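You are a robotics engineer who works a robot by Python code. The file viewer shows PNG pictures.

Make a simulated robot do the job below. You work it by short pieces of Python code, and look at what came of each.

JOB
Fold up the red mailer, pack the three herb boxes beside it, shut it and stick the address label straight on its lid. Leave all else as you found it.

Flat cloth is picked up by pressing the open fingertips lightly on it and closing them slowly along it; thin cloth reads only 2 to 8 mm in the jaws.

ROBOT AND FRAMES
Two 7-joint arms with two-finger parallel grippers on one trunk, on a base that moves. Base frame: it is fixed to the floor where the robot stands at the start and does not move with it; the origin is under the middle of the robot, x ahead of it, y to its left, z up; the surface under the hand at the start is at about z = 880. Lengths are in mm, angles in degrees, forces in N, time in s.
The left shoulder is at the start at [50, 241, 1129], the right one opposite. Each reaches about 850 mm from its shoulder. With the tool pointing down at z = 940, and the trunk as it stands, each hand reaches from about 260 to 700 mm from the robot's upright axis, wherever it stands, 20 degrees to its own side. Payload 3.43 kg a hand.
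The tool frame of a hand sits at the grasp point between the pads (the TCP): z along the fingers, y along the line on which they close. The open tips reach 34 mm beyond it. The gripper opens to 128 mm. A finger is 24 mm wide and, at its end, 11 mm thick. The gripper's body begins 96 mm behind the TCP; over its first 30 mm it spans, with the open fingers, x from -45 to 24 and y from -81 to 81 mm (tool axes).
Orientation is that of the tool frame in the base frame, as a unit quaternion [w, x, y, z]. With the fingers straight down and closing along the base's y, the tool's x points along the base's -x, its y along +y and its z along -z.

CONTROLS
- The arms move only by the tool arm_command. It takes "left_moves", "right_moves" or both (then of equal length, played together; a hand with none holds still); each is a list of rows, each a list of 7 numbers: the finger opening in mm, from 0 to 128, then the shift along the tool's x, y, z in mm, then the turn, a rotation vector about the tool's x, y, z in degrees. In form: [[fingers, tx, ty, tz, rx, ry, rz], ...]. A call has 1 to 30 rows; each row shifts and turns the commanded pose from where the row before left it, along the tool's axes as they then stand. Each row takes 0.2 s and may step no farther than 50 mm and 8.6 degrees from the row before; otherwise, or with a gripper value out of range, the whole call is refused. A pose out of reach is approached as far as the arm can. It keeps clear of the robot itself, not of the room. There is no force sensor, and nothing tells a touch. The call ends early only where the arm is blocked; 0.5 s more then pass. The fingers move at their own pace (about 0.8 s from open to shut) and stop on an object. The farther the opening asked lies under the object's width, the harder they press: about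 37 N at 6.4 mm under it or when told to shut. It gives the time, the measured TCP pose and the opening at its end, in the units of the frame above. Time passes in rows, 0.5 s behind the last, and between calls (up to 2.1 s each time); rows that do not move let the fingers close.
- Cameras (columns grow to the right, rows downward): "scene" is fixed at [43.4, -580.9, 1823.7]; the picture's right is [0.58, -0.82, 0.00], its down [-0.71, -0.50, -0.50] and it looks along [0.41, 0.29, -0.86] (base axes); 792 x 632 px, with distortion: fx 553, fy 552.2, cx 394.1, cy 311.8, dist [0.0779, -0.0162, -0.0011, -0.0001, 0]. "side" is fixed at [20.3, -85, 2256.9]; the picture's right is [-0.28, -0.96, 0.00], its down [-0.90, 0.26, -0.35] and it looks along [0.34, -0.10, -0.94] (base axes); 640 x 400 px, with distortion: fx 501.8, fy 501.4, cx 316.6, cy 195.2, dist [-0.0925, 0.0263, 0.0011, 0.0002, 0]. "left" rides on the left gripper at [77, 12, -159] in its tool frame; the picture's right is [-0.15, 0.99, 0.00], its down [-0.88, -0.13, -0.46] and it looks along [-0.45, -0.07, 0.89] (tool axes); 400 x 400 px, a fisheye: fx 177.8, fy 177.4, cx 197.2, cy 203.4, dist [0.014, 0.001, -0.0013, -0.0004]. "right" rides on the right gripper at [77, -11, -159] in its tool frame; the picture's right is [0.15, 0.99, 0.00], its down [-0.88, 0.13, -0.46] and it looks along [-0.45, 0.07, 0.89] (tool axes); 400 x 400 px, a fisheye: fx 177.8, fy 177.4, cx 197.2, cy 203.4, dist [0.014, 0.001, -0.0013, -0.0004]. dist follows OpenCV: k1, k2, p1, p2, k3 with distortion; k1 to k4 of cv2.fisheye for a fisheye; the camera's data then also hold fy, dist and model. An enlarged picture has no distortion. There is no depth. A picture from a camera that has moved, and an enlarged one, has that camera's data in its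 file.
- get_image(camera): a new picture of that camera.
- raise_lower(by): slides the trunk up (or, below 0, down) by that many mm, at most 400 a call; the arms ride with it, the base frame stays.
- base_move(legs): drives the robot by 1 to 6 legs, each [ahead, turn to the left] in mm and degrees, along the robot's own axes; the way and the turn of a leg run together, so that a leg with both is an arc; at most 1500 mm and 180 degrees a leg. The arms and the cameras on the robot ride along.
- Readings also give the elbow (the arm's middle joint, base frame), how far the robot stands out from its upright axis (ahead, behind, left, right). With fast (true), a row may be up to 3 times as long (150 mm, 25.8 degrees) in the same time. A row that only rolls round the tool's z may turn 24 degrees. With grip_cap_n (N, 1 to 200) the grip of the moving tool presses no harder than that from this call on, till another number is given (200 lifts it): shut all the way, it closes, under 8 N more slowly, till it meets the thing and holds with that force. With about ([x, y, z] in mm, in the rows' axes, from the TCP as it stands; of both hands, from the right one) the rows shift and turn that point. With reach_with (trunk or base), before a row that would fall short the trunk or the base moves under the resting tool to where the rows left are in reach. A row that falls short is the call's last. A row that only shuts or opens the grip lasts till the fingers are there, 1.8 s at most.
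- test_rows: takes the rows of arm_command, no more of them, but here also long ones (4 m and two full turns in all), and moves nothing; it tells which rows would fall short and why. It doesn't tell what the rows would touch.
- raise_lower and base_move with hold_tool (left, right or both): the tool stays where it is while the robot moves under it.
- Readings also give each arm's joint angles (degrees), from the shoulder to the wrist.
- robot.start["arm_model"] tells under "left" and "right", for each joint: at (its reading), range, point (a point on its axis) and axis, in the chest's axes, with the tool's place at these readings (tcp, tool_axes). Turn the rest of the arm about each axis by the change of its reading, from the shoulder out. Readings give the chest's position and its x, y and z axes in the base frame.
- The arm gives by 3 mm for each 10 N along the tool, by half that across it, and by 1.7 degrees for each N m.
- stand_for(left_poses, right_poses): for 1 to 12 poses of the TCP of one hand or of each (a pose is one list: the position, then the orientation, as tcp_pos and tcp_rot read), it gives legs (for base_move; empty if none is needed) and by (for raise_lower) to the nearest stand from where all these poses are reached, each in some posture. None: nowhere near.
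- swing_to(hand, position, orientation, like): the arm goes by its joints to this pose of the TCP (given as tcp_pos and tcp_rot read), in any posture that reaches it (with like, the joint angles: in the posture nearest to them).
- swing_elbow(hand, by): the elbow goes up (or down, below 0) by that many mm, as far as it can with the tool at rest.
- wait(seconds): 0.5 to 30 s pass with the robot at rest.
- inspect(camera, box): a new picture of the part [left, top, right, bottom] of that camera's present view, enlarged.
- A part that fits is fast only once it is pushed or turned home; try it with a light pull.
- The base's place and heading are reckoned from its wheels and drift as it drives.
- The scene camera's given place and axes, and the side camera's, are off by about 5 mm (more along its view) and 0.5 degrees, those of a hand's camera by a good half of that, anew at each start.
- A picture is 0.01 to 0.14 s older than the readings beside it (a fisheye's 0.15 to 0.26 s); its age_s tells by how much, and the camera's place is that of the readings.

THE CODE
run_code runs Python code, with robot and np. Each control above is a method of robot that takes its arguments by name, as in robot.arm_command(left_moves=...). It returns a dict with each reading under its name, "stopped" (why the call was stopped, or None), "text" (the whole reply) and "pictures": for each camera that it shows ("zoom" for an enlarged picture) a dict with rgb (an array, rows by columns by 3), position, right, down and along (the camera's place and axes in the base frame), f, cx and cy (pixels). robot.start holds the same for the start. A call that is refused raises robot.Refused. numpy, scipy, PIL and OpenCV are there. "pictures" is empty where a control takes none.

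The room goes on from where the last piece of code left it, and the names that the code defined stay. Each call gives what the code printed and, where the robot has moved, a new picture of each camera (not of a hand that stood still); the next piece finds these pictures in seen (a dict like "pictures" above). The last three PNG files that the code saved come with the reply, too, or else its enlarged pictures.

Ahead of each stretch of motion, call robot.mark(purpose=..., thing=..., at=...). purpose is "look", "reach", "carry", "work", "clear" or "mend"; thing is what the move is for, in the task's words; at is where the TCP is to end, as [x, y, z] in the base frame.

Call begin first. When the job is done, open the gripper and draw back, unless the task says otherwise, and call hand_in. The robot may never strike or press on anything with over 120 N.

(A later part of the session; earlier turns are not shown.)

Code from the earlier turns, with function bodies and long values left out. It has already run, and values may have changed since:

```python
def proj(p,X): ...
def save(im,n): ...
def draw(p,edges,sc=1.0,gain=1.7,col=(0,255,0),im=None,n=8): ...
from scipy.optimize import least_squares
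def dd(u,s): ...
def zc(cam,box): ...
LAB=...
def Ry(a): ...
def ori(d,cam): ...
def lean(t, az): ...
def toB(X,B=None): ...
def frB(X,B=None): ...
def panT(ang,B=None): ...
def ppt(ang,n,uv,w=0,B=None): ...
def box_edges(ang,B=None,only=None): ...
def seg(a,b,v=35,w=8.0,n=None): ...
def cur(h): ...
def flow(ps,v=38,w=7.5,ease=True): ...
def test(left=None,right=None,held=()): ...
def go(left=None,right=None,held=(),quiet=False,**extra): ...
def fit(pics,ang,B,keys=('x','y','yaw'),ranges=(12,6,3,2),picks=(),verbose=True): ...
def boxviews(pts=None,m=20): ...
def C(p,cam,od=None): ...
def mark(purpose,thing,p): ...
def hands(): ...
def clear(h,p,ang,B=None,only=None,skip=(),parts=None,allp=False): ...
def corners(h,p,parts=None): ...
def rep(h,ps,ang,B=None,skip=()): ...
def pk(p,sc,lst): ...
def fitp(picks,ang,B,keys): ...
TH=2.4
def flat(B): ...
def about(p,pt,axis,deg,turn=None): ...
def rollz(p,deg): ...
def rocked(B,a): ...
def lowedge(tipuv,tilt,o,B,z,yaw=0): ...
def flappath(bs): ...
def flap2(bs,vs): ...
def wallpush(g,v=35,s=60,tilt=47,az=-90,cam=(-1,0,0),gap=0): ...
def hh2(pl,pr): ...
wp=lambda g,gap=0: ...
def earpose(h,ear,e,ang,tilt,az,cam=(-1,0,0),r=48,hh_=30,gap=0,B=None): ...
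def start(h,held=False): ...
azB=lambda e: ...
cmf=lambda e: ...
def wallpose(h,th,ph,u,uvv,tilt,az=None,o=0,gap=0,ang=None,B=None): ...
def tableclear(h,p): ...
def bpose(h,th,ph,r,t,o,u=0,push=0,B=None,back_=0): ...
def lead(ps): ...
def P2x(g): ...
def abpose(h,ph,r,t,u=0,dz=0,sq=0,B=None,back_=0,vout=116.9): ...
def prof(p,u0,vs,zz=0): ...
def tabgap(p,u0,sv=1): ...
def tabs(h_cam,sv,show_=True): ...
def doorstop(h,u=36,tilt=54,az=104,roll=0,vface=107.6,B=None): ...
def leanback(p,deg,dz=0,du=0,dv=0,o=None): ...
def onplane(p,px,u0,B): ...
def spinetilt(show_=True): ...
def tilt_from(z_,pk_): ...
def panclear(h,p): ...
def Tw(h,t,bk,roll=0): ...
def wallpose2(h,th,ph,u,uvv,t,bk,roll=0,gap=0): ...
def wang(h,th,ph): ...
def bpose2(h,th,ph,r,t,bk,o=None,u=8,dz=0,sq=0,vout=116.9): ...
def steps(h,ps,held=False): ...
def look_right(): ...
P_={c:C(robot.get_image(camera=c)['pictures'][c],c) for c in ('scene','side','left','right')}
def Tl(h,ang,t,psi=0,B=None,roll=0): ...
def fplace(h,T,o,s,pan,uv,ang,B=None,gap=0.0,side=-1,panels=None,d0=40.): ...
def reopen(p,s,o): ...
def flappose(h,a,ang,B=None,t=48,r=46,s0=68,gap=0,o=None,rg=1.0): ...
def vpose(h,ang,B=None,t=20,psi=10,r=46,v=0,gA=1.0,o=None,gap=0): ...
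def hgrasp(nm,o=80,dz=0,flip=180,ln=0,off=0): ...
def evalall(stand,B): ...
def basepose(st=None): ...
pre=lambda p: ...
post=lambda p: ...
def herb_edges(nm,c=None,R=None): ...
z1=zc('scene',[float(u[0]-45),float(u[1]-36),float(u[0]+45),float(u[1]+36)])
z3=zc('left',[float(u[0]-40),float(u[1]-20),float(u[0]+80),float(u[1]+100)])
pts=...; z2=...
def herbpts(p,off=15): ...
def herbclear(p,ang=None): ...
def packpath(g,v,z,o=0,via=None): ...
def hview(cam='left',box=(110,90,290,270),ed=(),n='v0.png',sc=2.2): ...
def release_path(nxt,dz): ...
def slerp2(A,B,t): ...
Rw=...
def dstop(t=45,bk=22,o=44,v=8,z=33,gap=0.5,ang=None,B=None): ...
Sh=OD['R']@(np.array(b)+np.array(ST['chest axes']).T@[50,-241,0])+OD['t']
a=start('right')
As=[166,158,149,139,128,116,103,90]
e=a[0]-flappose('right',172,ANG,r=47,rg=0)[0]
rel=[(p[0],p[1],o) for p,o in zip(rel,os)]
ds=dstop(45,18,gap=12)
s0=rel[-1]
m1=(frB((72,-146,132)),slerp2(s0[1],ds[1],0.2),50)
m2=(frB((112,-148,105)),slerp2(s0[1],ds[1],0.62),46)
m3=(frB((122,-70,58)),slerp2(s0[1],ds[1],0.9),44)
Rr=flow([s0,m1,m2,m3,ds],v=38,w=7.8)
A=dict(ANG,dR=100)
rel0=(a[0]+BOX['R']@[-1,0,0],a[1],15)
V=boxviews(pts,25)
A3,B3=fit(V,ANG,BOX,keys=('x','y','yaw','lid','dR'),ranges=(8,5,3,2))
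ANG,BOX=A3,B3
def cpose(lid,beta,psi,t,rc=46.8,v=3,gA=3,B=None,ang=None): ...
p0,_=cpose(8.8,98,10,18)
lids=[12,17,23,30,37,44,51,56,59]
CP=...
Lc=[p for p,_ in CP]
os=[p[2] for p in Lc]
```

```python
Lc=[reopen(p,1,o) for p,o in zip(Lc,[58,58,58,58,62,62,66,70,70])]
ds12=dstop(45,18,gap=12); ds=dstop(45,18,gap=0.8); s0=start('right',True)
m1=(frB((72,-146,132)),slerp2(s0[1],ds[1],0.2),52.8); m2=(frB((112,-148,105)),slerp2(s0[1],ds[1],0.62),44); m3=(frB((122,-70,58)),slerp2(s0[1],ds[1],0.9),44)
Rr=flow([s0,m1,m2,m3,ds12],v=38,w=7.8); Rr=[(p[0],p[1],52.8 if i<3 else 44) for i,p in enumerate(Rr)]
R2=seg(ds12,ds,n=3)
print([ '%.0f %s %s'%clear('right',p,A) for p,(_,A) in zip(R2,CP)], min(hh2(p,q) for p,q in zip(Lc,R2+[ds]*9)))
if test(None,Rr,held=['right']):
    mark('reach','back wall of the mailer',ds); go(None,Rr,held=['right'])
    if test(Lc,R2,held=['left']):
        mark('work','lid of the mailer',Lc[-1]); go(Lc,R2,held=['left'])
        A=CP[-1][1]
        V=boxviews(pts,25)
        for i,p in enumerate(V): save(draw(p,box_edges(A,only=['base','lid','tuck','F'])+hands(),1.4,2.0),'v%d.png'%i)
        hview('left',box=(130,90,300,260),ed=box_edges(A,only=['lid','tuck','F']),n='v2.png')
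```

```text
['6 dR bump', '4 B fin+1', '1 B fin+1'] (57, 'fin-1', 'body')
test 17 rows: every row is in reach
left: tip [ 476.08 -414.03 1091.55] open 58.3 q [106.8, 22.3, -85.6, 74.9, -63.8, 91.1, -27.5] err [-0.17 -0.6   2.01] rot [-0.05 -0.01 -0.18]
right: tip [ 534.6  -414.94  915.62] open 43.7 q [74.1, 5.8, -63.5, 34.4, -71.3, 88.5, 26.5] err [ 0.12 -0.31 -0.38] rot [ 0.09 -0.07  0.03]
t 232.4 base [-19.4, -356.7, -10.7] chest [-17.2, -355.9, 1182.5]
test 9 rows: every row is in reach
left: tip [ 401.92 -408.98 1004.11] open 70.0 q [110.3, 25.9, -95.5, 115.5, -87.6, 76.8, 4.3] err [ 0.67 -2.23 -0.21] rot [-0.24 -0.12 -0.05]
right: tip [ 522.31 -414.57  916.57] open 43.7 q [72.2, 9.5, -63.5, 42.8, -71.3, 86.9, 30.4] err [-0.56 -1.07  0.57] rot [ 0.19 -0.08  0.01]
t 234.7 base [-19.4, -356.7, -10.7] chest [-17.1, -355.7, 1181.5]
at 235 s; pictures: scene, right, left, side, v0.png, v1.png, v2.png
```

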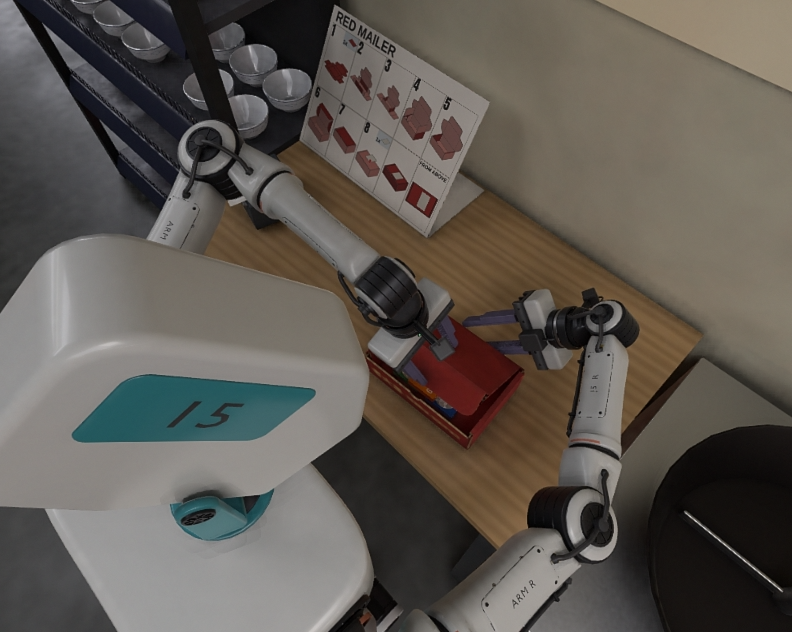

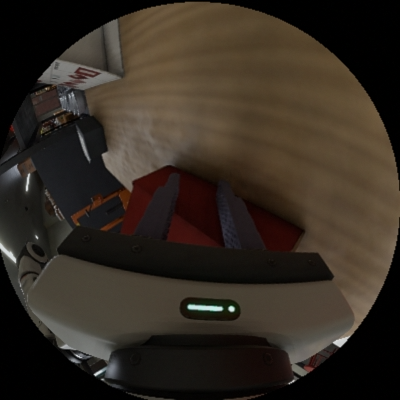

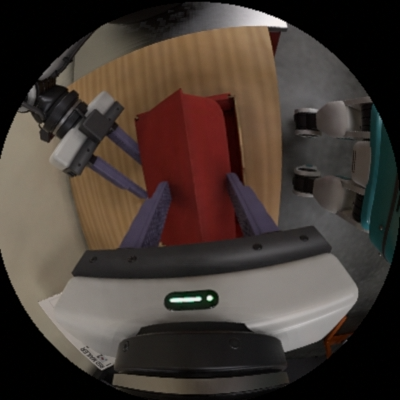

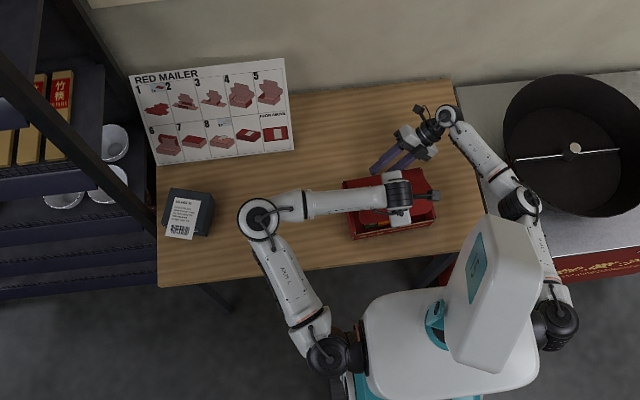

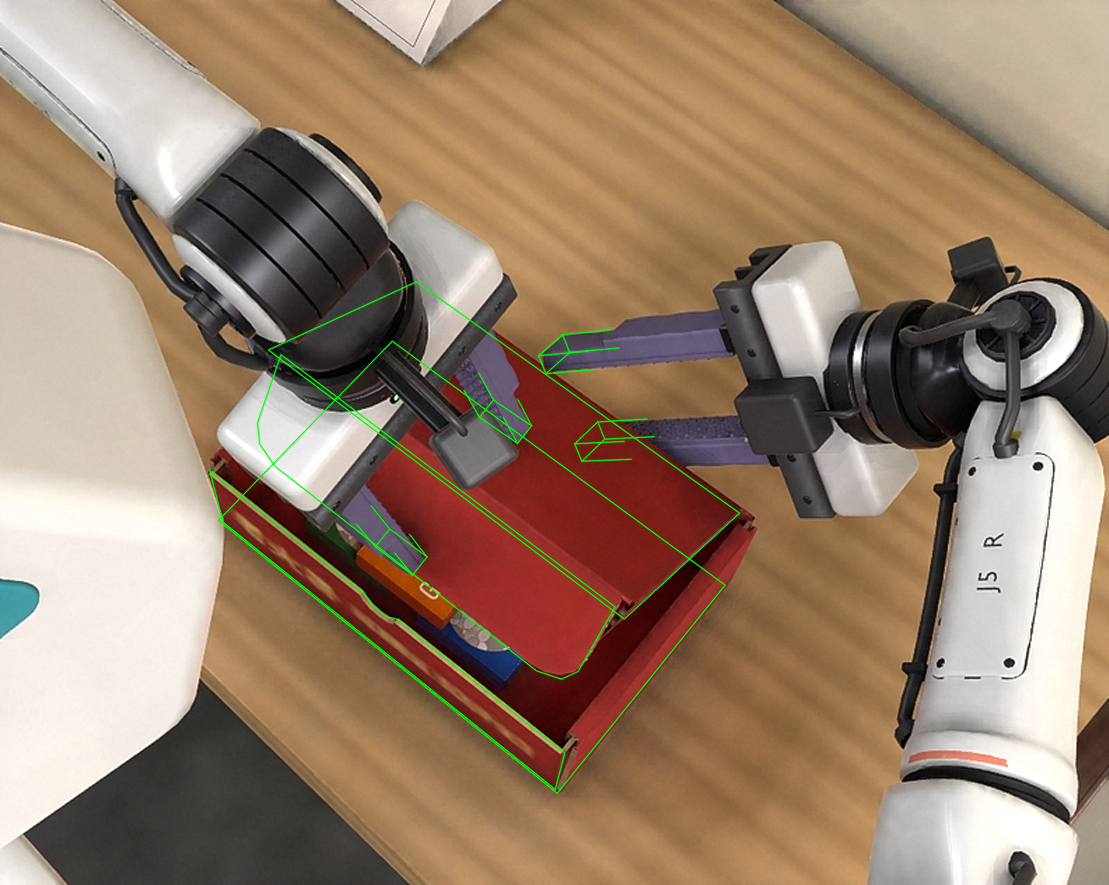

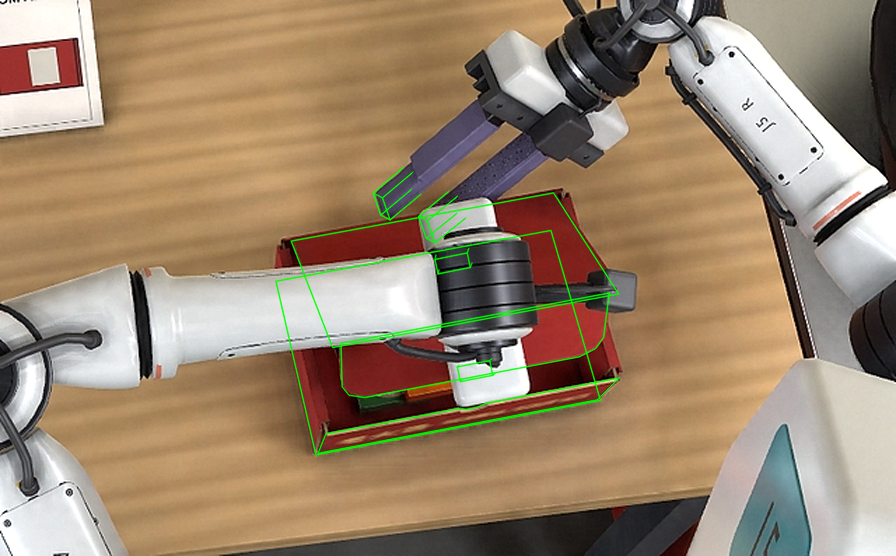

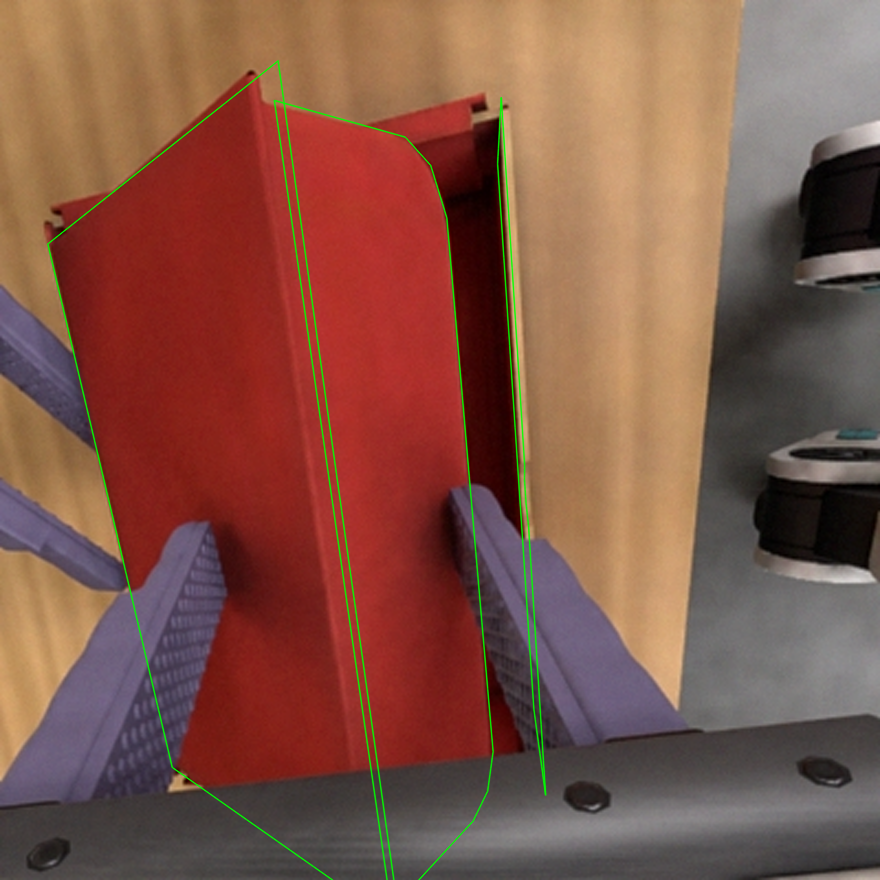

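```python
A=dict(CP[-1][1])
u=proj(P_['scene'],frB([[-10,-100,100]]))[0]; zA=zc('scene',[float(u[0]-42),float(u[1]-36),float(u[0]+42),float(u[1]+36)])
save(draw(zA,box_edges(A,only=['lid','tuck','F']),1.4,2.6),'v0.png')
u=proj(P_['side'],frB([[-10,100,90]]))[0]; zB=zc('side',[float(u[0]-40),float(u[1]-40),float(u[0]+40),float(u[1]+40)])
save(draw(zB,box_edges(A,only=['lid','tuck','F']),2.0,2.6),'v1.png')
zC=hview('left',box=(130,85,250,205),ed=[],n='v2.png',sc=2.4)
for n,uv in (('tuck',(357,0)),('lid',(292.3,0)),('lid',(147,0)),('F',(-146.8,50))): print(n,toB(ppt(A,n,uv)))
l=cur('left'); print('B',toB(l[0]+l[1][:,1]*l[2]/2),'A',toB(l[0]-l[1][:,1]*l[2]/2))
```

```text
tuck [-63.64   0.    94.44]
lid [-40.15   0.   153.48]
lid [78.87 -0.   70.14]
F [-78.98  50.    70.97]
B [-59.01   0.84 112.21] A [  8.69   0.85 130.02]
at 235 s; pictures: v0.png, v1.png, v2.png
```

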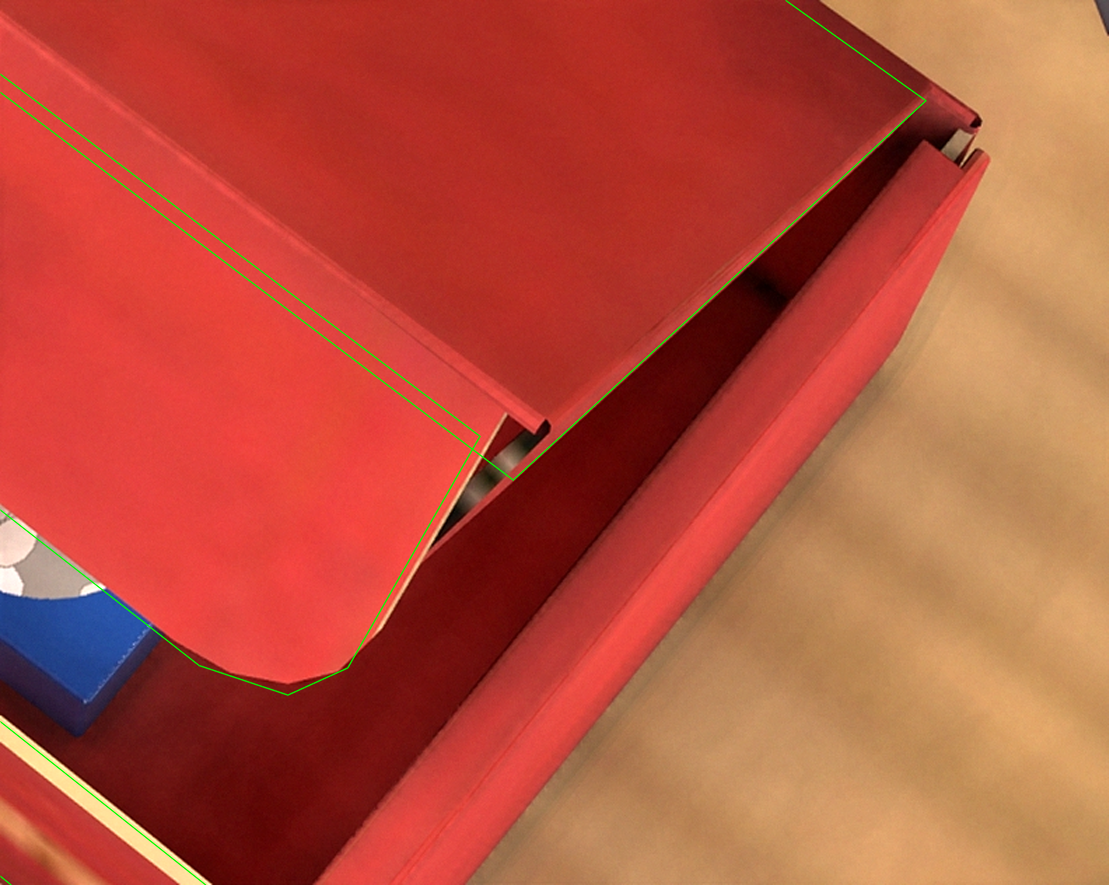

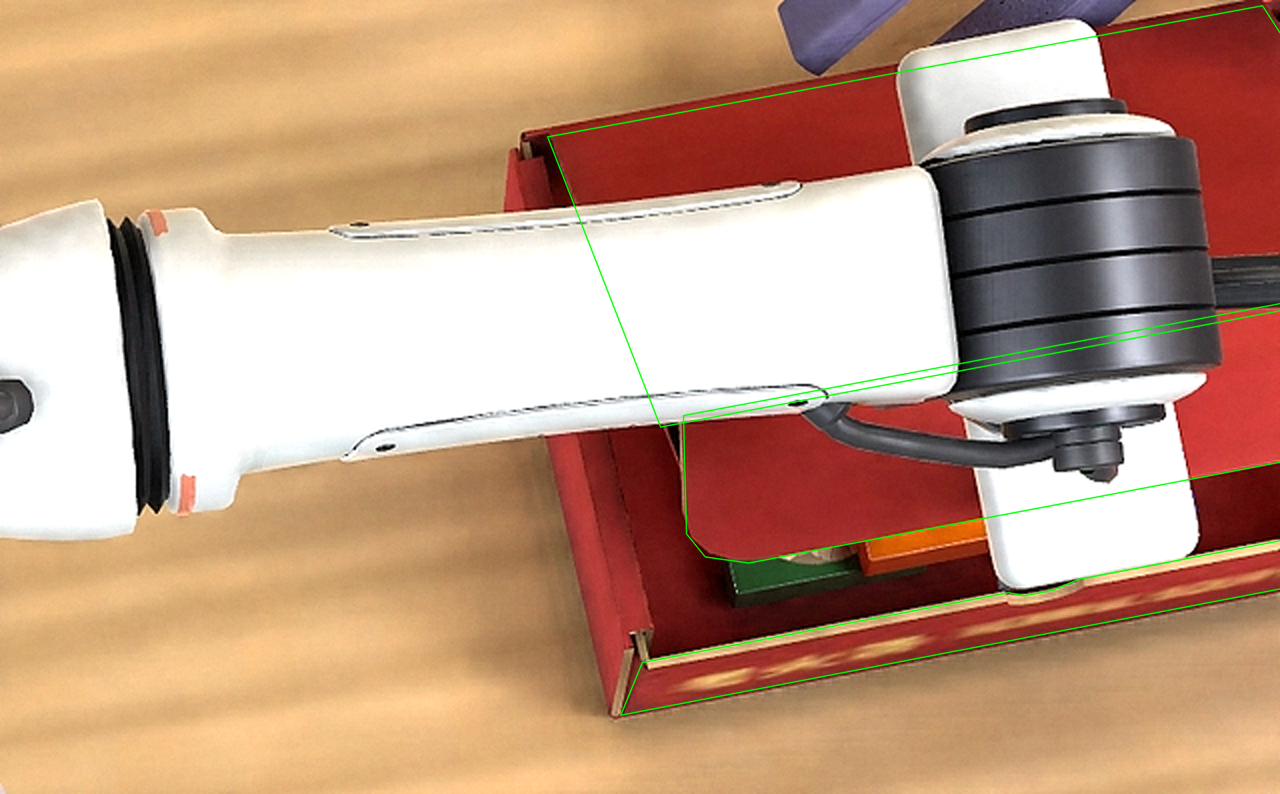

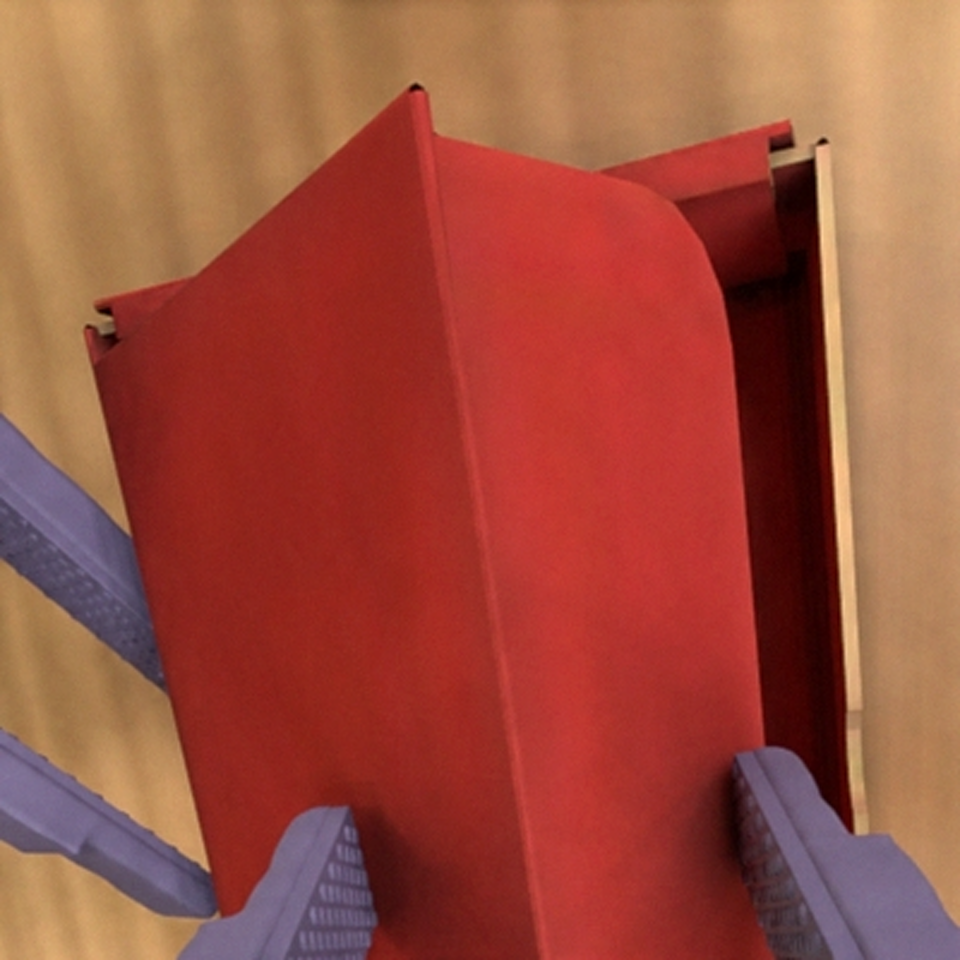

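```python
picks=[(zA,'lid',(292.3,-105.5),dd((543,428),1.4)),(zC,'lid',(292.3,-105.5),dd((417,90),2.4)),(zA,'B',(147,-113.4),dd((977,123),1.4)),(zC,'B',(147,-113.4),dd((89,329),2.4)),(zB,'B',(147,113.4),dd((524,135),2.0))]
def res(v):
    a=dict(A,B=v[0],lid=v[1]); return np.concatenate([(proj(p,ppt(a,n,uv,-TH/2))-px)*np.linalg.norm(ppt(a,n,uv)-p['position'])/p['f'] for p,n,uv,px in picks])
s=least_squares(res,[85,60]); print(s.x,s.fun.round(1)); A.update(B=s.x[0],lid=s.x[1])
for b in (95,97,99): print(b,clear('left',cur('left'),dict(A,tuck=b),allp=True)[:2],toB(ppt(dict(A,tuck=b),'tuck',(357,0))))
```

```text
[85.91 56.95] [-0.6  1.6 -0.7 -4.6 -0.   0.5 -4.  -2.1 -1.2  0.7]
95 [(-5.1788203085097395, 'tuck', 'fin+1'), (2.0783140154146373, 'lid', 'fin-1')] [-69.55   0.   103.43]
97 [(-3.915272814942502, 'tuck', 'fin+1'), (2.0783140154146373, 'lid', 'fin-1')] [-67.6    0.   102.29]
99 [(-2.6070204003099393, 'tuck', 'fin+1'), (2.0783140154146373, 'lid', 'fin-1')] [-65.61  -0.   101.23]
at 235 s; pictures: none, as the robot has not moved
```

```python
A.update(B=85.7,lid=57.7,tuck=102); ANG=A
def twotip(phi,beta=None,rc=None,uz=None,gA=0,o=70,t=8,v=3):
    a=dict(ANG,lid=180-ANG['B']-phi,tuck=beta or 85)
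    def mk(tau):
        T=BOX['R']@Ry(-tau)@ori(lean(t,90),(0,-1,0))
        X=ppt(a,'tuck',(292.3+rc,v),-TH) if uz is None else frB((uz[0],v,uz[1]))
        return (X-T[:,1]*o/2,T,o)
    lo,hi=-20.,50.
    for _ in range(14):
        mid=(lo+hi)/2; p=mk(mid); R,tt=panT(a)['lid']
        g=(-(corners('left',p,'fin-1')-tt)@R[:,2]).min()-TH
        if g>gA: hi=mid
        else: lo=mid
    return p,a,mid
E1=[twotip(33,101,50,gA=1),twotip(29.5,100,49,gA=0),twotip(26,99.5,46.5,gA=-1),twotip(22.5,98.5,41,gA=-1.5),twotip(19.5,96.5,35,gA=-2),twotip(17,93,30,gA=-2)]
for p,a,tau in E1:
    print('tau %.1f'%tau,'B',toB(p[0]+p[1][:,1]*35).round(1),'A',toB(p[0]-p[1][:,1]*35).round(1),'edge',toB(ppt(a,'tuck',(357,0),-TH)).round(1),'F %.1f'%clear('left',p,a,only=['F'])[0],hh2(p,cur('right'))[0])
L=[p for p,_,_ in E1]; print(steps('left',L,True),test(L,held=['left']))
```

```text
tau 15.7 B [-61.8   3.  104.3] A [  5.6   3.  123.3] edge [-67.3  -0.   90.7] F 28.8 92
tau 17.0 B [-64.    3.   96.9] A [  2.9   3.  117.4] edge [-69.3   0.   82.1] F 20.8 92
tau 16.7 B [-65.    3.   90.5] A [  2.    3.  110.7] edge [-70.2   0.   73.1] F 14.6 91
tau 14.1 B [-65.4   3.   87.2] A [  2.5   3.  104.3] edge [-71.1   0.   64.2] F 11.7 88
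tau 11.0 B [-66.1   3.   85.8] A [ 2.6  3.  99.1] edge [-72.8  -0.   56.8] F 10.5 86
tau 9.0 B [-67.4   3.   84.8] A [ 1.7  3.  95.7] edge [-75.8   0.   51.1] F 9.5 86
test 6 rows: every row is in reach
(np.float64(7.9), np.float64(3.1)) True
at 235 s; pictures: scene, side
```

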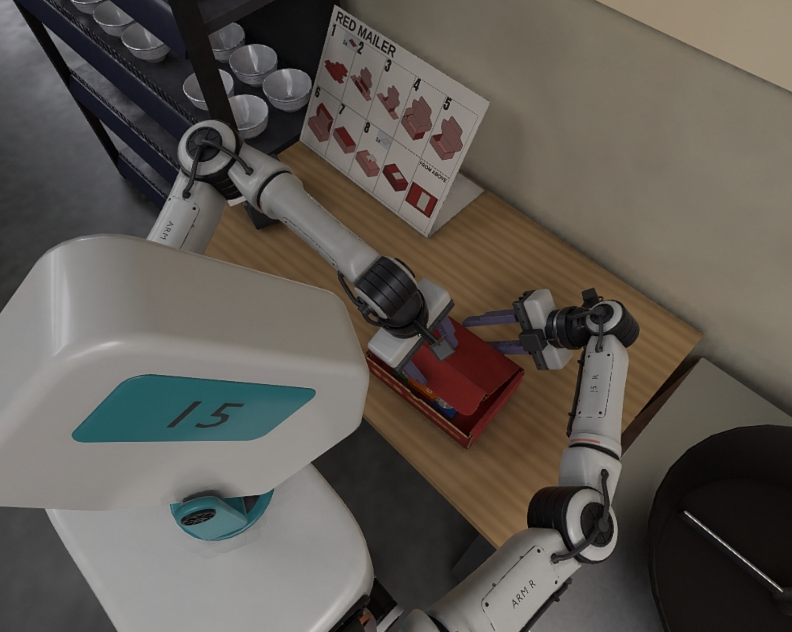

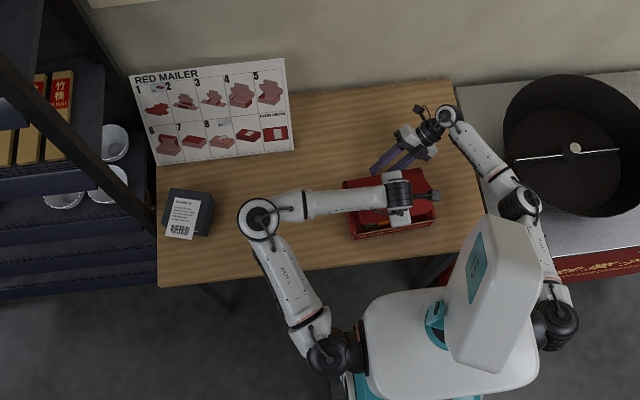

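```python
mark('work','lid of the mailer',L[-1]); go(L,held=['left'])
A=E1[-1][1]
u=proj(P_['scene'],frB([[-20,-70,80]]))[0]; zA=zc('scene',[float(u[0]-55),float(u[1]-44),float(u[0]+55),float(u[1]+44)])
save(draw(zA,box_edges(A,only=['lid','F']),1.4,2.6),'v0.png')
hview('left',box=(130,90,300,260),ed=box_edges(A,only=['lid','F']),n='v1.png');
```

```text
left: tip [ 395.63 -408.71  973.75] open 69.7 q [106.0, 24.5, -97.5, 112.4, -86.6, 76.0, 2.4] err [ 1.17 -2.61  0.49] rot [0.46 0.19 0.16]
right: tip [ 522.81 -415.14  916.69] open 43.7 q [71.8, 9.4, -63.8, 42.2, -71.4, 86.5, 29.6] err [-0.07 -1.64  0.69] rot [ 0.03 -0.04 -0.24]
t 236.4 base [-19.4, -356.7, -10.7] chest [-15.3, -356.1, 1188.4]
at 236 s; pictures: scene, left, side, v0.png, v1.png
```

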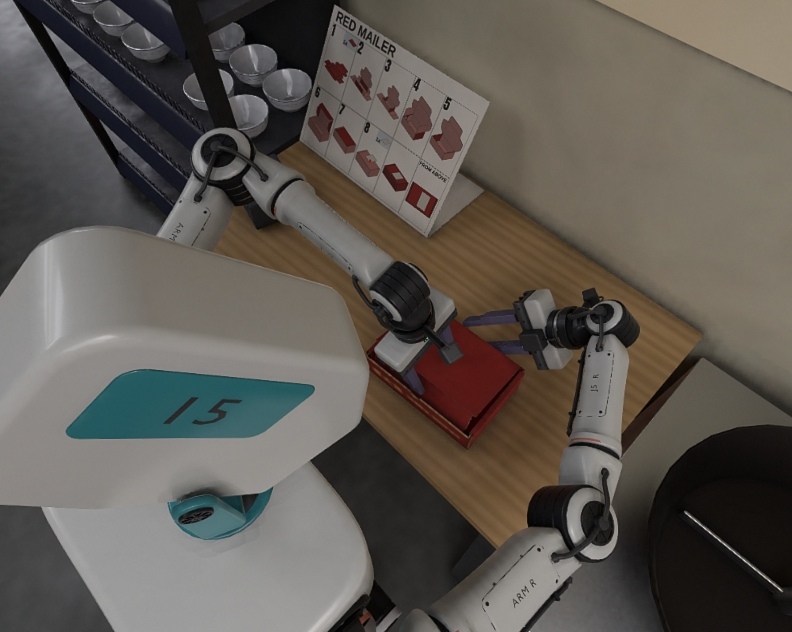

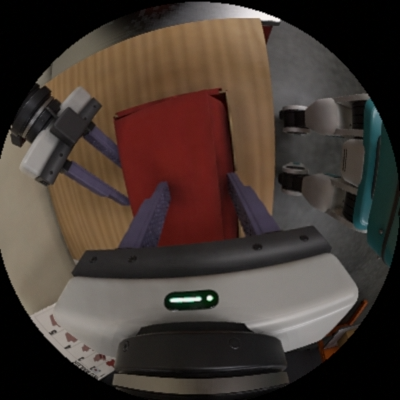

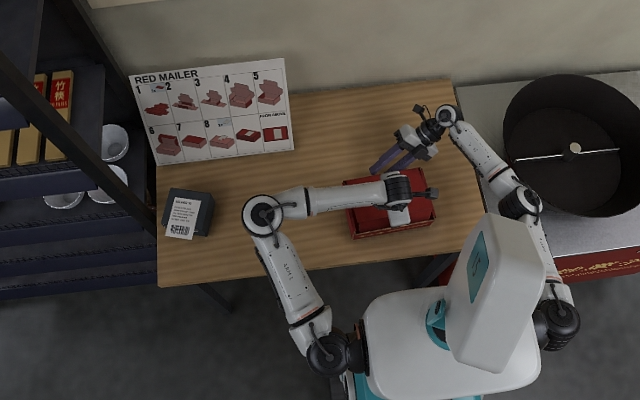

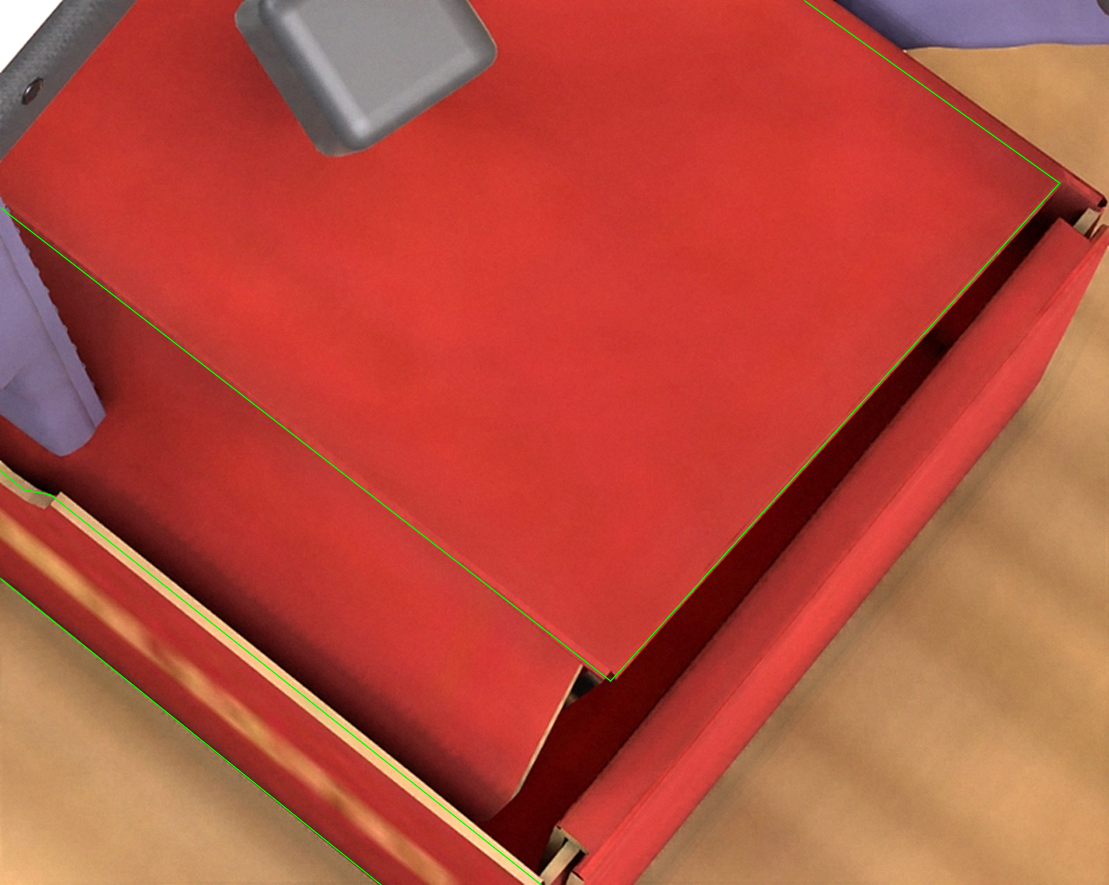

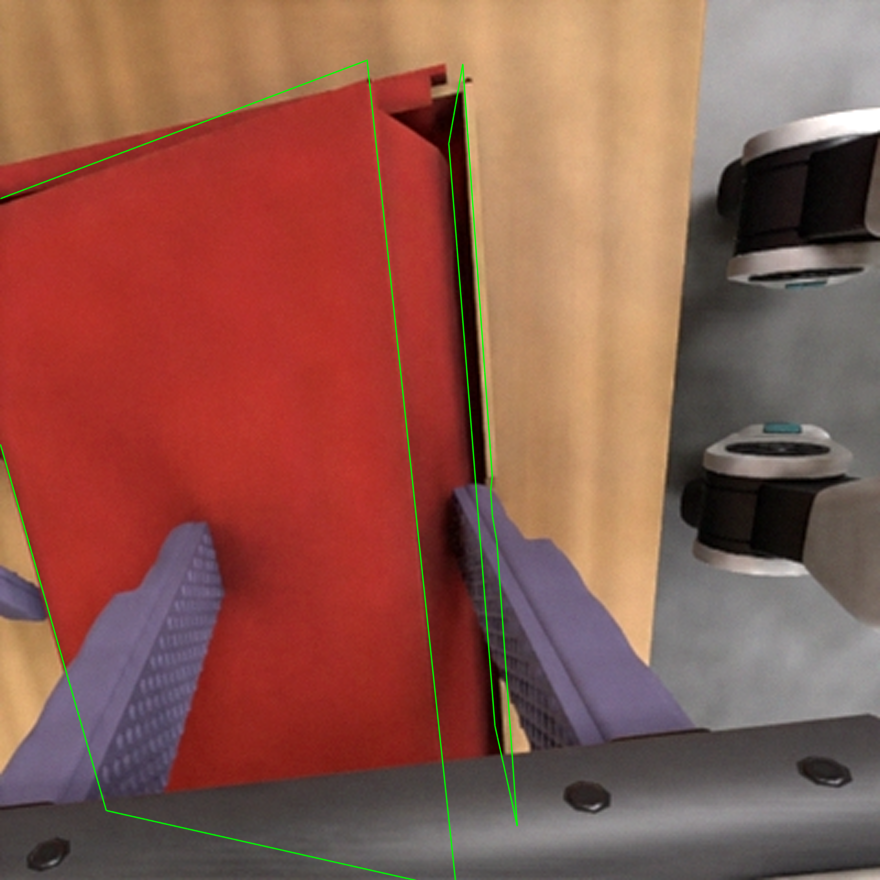

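```python
E2=[twotip(13,uz=(-72,83),rc=0,gA=-2),twotip(9,uz=(-75.5,81),rc=0,gA=-2),twotip(5,uz=(-78,79.5),rc=0,gA=-2),twotip(1.5,uz=(-79,78),rc=0,gA=-2),twotip(-1.2,uz=(-79.5,77),rc=0,gA=-2)]
for p,a,tau in E2:
    print('tau %.1f'%tau,'B',toB(p[0]+p[1][:,1]*35).round(1),'A',toB(p[0]-p[1][:,1]*35).round(1),'F %.1f'%clear('left',p,a,only=['F'])[0],hh2(p,cur('right')))
L=[p for p,_,_ in E2]
if test(L,held=['left']):
    mark('work','lid of the mailer',L[-1]); go(L,held=['left'])
    A=dict(E2[-1][1],tuck=83)
    u=proj(P_['scene'],frB([[-10,-70,70]]))[0]; zA=zc('scene',[float(u[0]-55),float(u[1]-44),float(u[0]+55),float(u[1]+44)])
    save(draw(zA,[],1.4,2.6),'v0.png')
    hview('left',box=(110,80,290,260),n='v1.png'); l=cur('left'); print('A',toB(l[0]-l[1][:,1]*35))
```

```text
tau 6.5 B [-72.   3.  83.] A [-2.4  3.  90.9] F 8.3 (88, 'fin-1', 'fin-1')
tau 3.7 B [-75.5   3.   81. ] A [-5.6  3.  85.5] F 6.9 (90, 'fin-1', 'fin-1')
tau 0.1 B [-78.    3.   79.5] A [-8.   3.  79.7] F 5.8 (90, 'fin-1', 'fin-1')
tau -2.8 B [-79.   3.  78.] A [-9.1  3.  74.6] F 4.3 (90, 'fin-1', 'fin-1')
tau -4.7 B [-79.5   3.   77. ] A [-9.7  3.  71.2] F 3.3 (90, 'fin-1', 'fin-1')
test 5 rows: every row is in reach
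left: tip [ 386.19 -406.71  958.18] open 69.8 q [100.5, 23.7, -95.8, 101.7, -75.3, 79.2, -7.9] err [ 3.43 -1.75  1.06] rot [ 0.24  0.02 -0.03]
right: tip [ 522.39 -414.47  916.47] open 43.7 q [71.8, 9.3, -63.8, 42.2, -71.3, 86.5, 29.7] err [-0.49 -0.98  0.47] rot [ 0.18 -0.12 -0.09]
t 237.7 base [-19.4, -356.7, -10.7] chest [-15.1, -355.8, 1188.4]
A [-6.15  1.63 72.43]
at 238 s; pictures: scene, left, side, v0.png, v1.png
```

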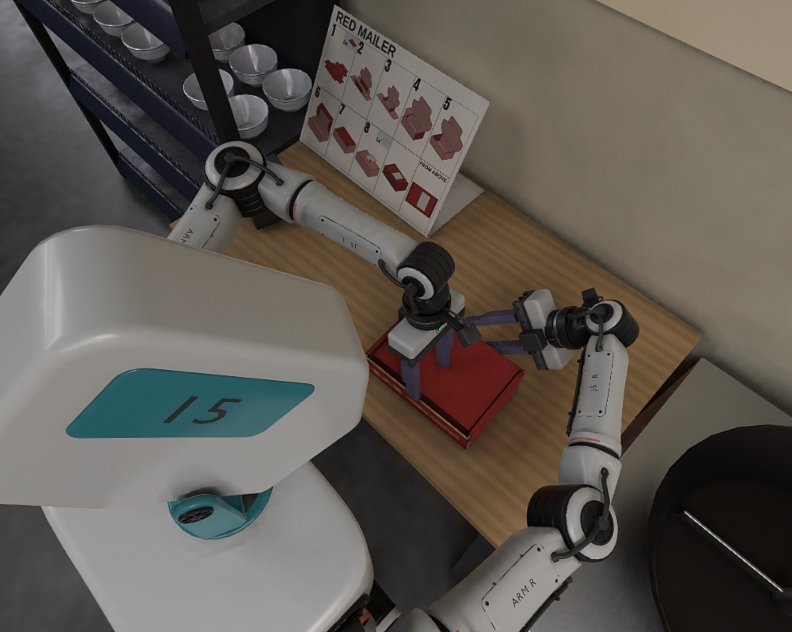

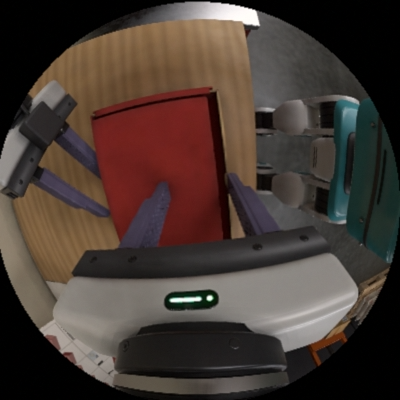

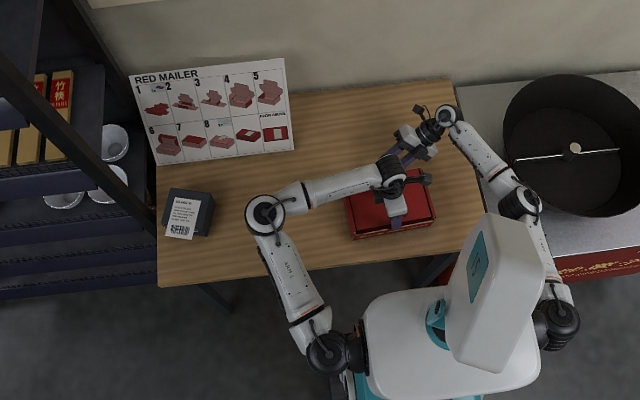

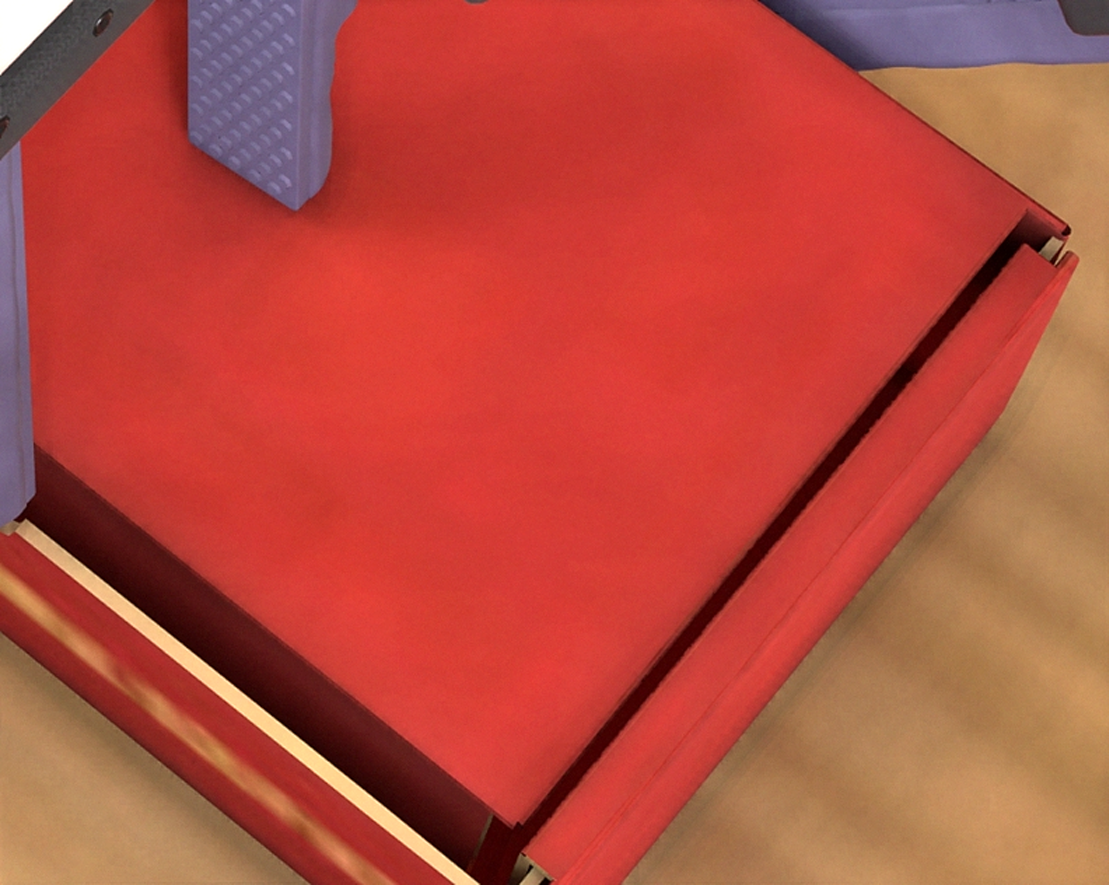

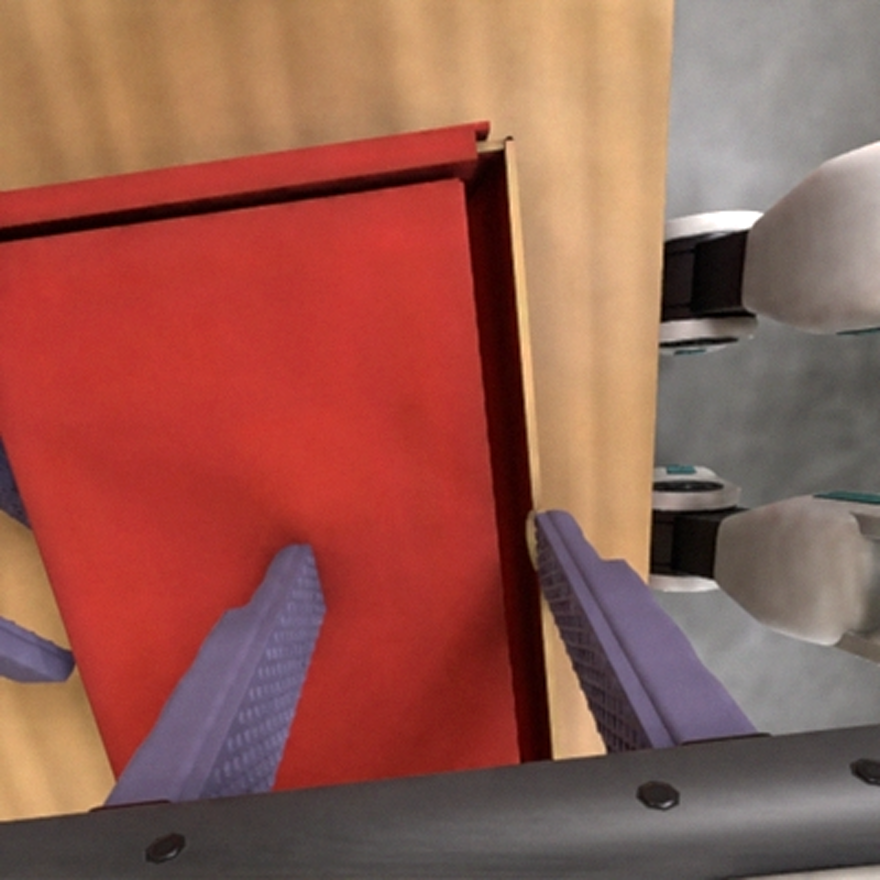

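```python
print(LAB)
c=np.array(LAB).mean(0)
u=proj(P_['side'],c[None])[0]; z1=zc('side',[float(u[0]-45),float(u[1]-35),float(u[0]+55),float(u[1]+40)]); save(draw(z1,[],1.8,1.5),'v0.png')
u=proj(P_['scene'],c[None])[0]; z2=zc('scene',[float(u[0]-55),float(u[1]-40),float(u[0]+65),float(u[1]+55)]); save(draw(z2,[],1.3,1.5),'v1.png')
Rw=C(robot.get_image(camera='right')['pictures']['right'],'right'); u=proj(Rw,c[None])[0]; print(u)
z3=zc('right',[float(max(0,u[0]-35)),float(u[1]-35),float(u[0]+35),float(u[1]+35)]); save(draw(z3,[],2.2,2.2),'v2.png')
```

```text
[(array([608.61, 159.06, 954.59]), [0.3, 0.3]), (array([575.88,  89.99, 955.1 ]), [0.1, 0.1]), (array([472.62, 137.43, 955.71]), [0.2, 0.2]), (array([504.75, 206.83, 955.11]), [0.2, 0.2])]
Traceback (most recent call last):
  File "code162", line 3, in <module>
    c=np.array(LAB).mean(0)
      ~~~~~~~~^^^^^
ValueError: setting an array element with a sequence. The requested array has an inhomogeneous shape after 2 dimensions. The detected shape was (4, 2) + inhomogeneous part.
at 238 s; pictures: none, as the robot has not moved
```

```python
LC=np.array([x[0] for x in LAB]); c=LC.mean(0)
u=proj(P_['side'],c[None])[0]; z1=zc('side',[float(u[0]-45),float(u[1]-35),float(u[0]+55),float(u[1]+40)]); save(draw(z1,[],1.8,1.5),'v0.png')
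u=proj(P_['scene'],c[None])[0]; z2=zc('scene',[float(u[0]-55),float(u[1]-40),float(u[0]+65),float(u[1]+55)]); save(draw(z2,[],1.3,1.5),'v1.png')
Rw=C(robot.get_image(camera='right')['pictures']['right'],'right'); u=proj(Rw,c[None])[0]; print(u)
z3=zc('right',[float(max(0,u[0]-35)),float(u[1]-35),float(u[0]+35),float(u[1]+35)]); save(draw(z3,[],2.2,2.2),'v2.png')
```

```text
[ 83.19 146.93]
at 238 s; pictures: v0.png, v1.png, v2.png
```

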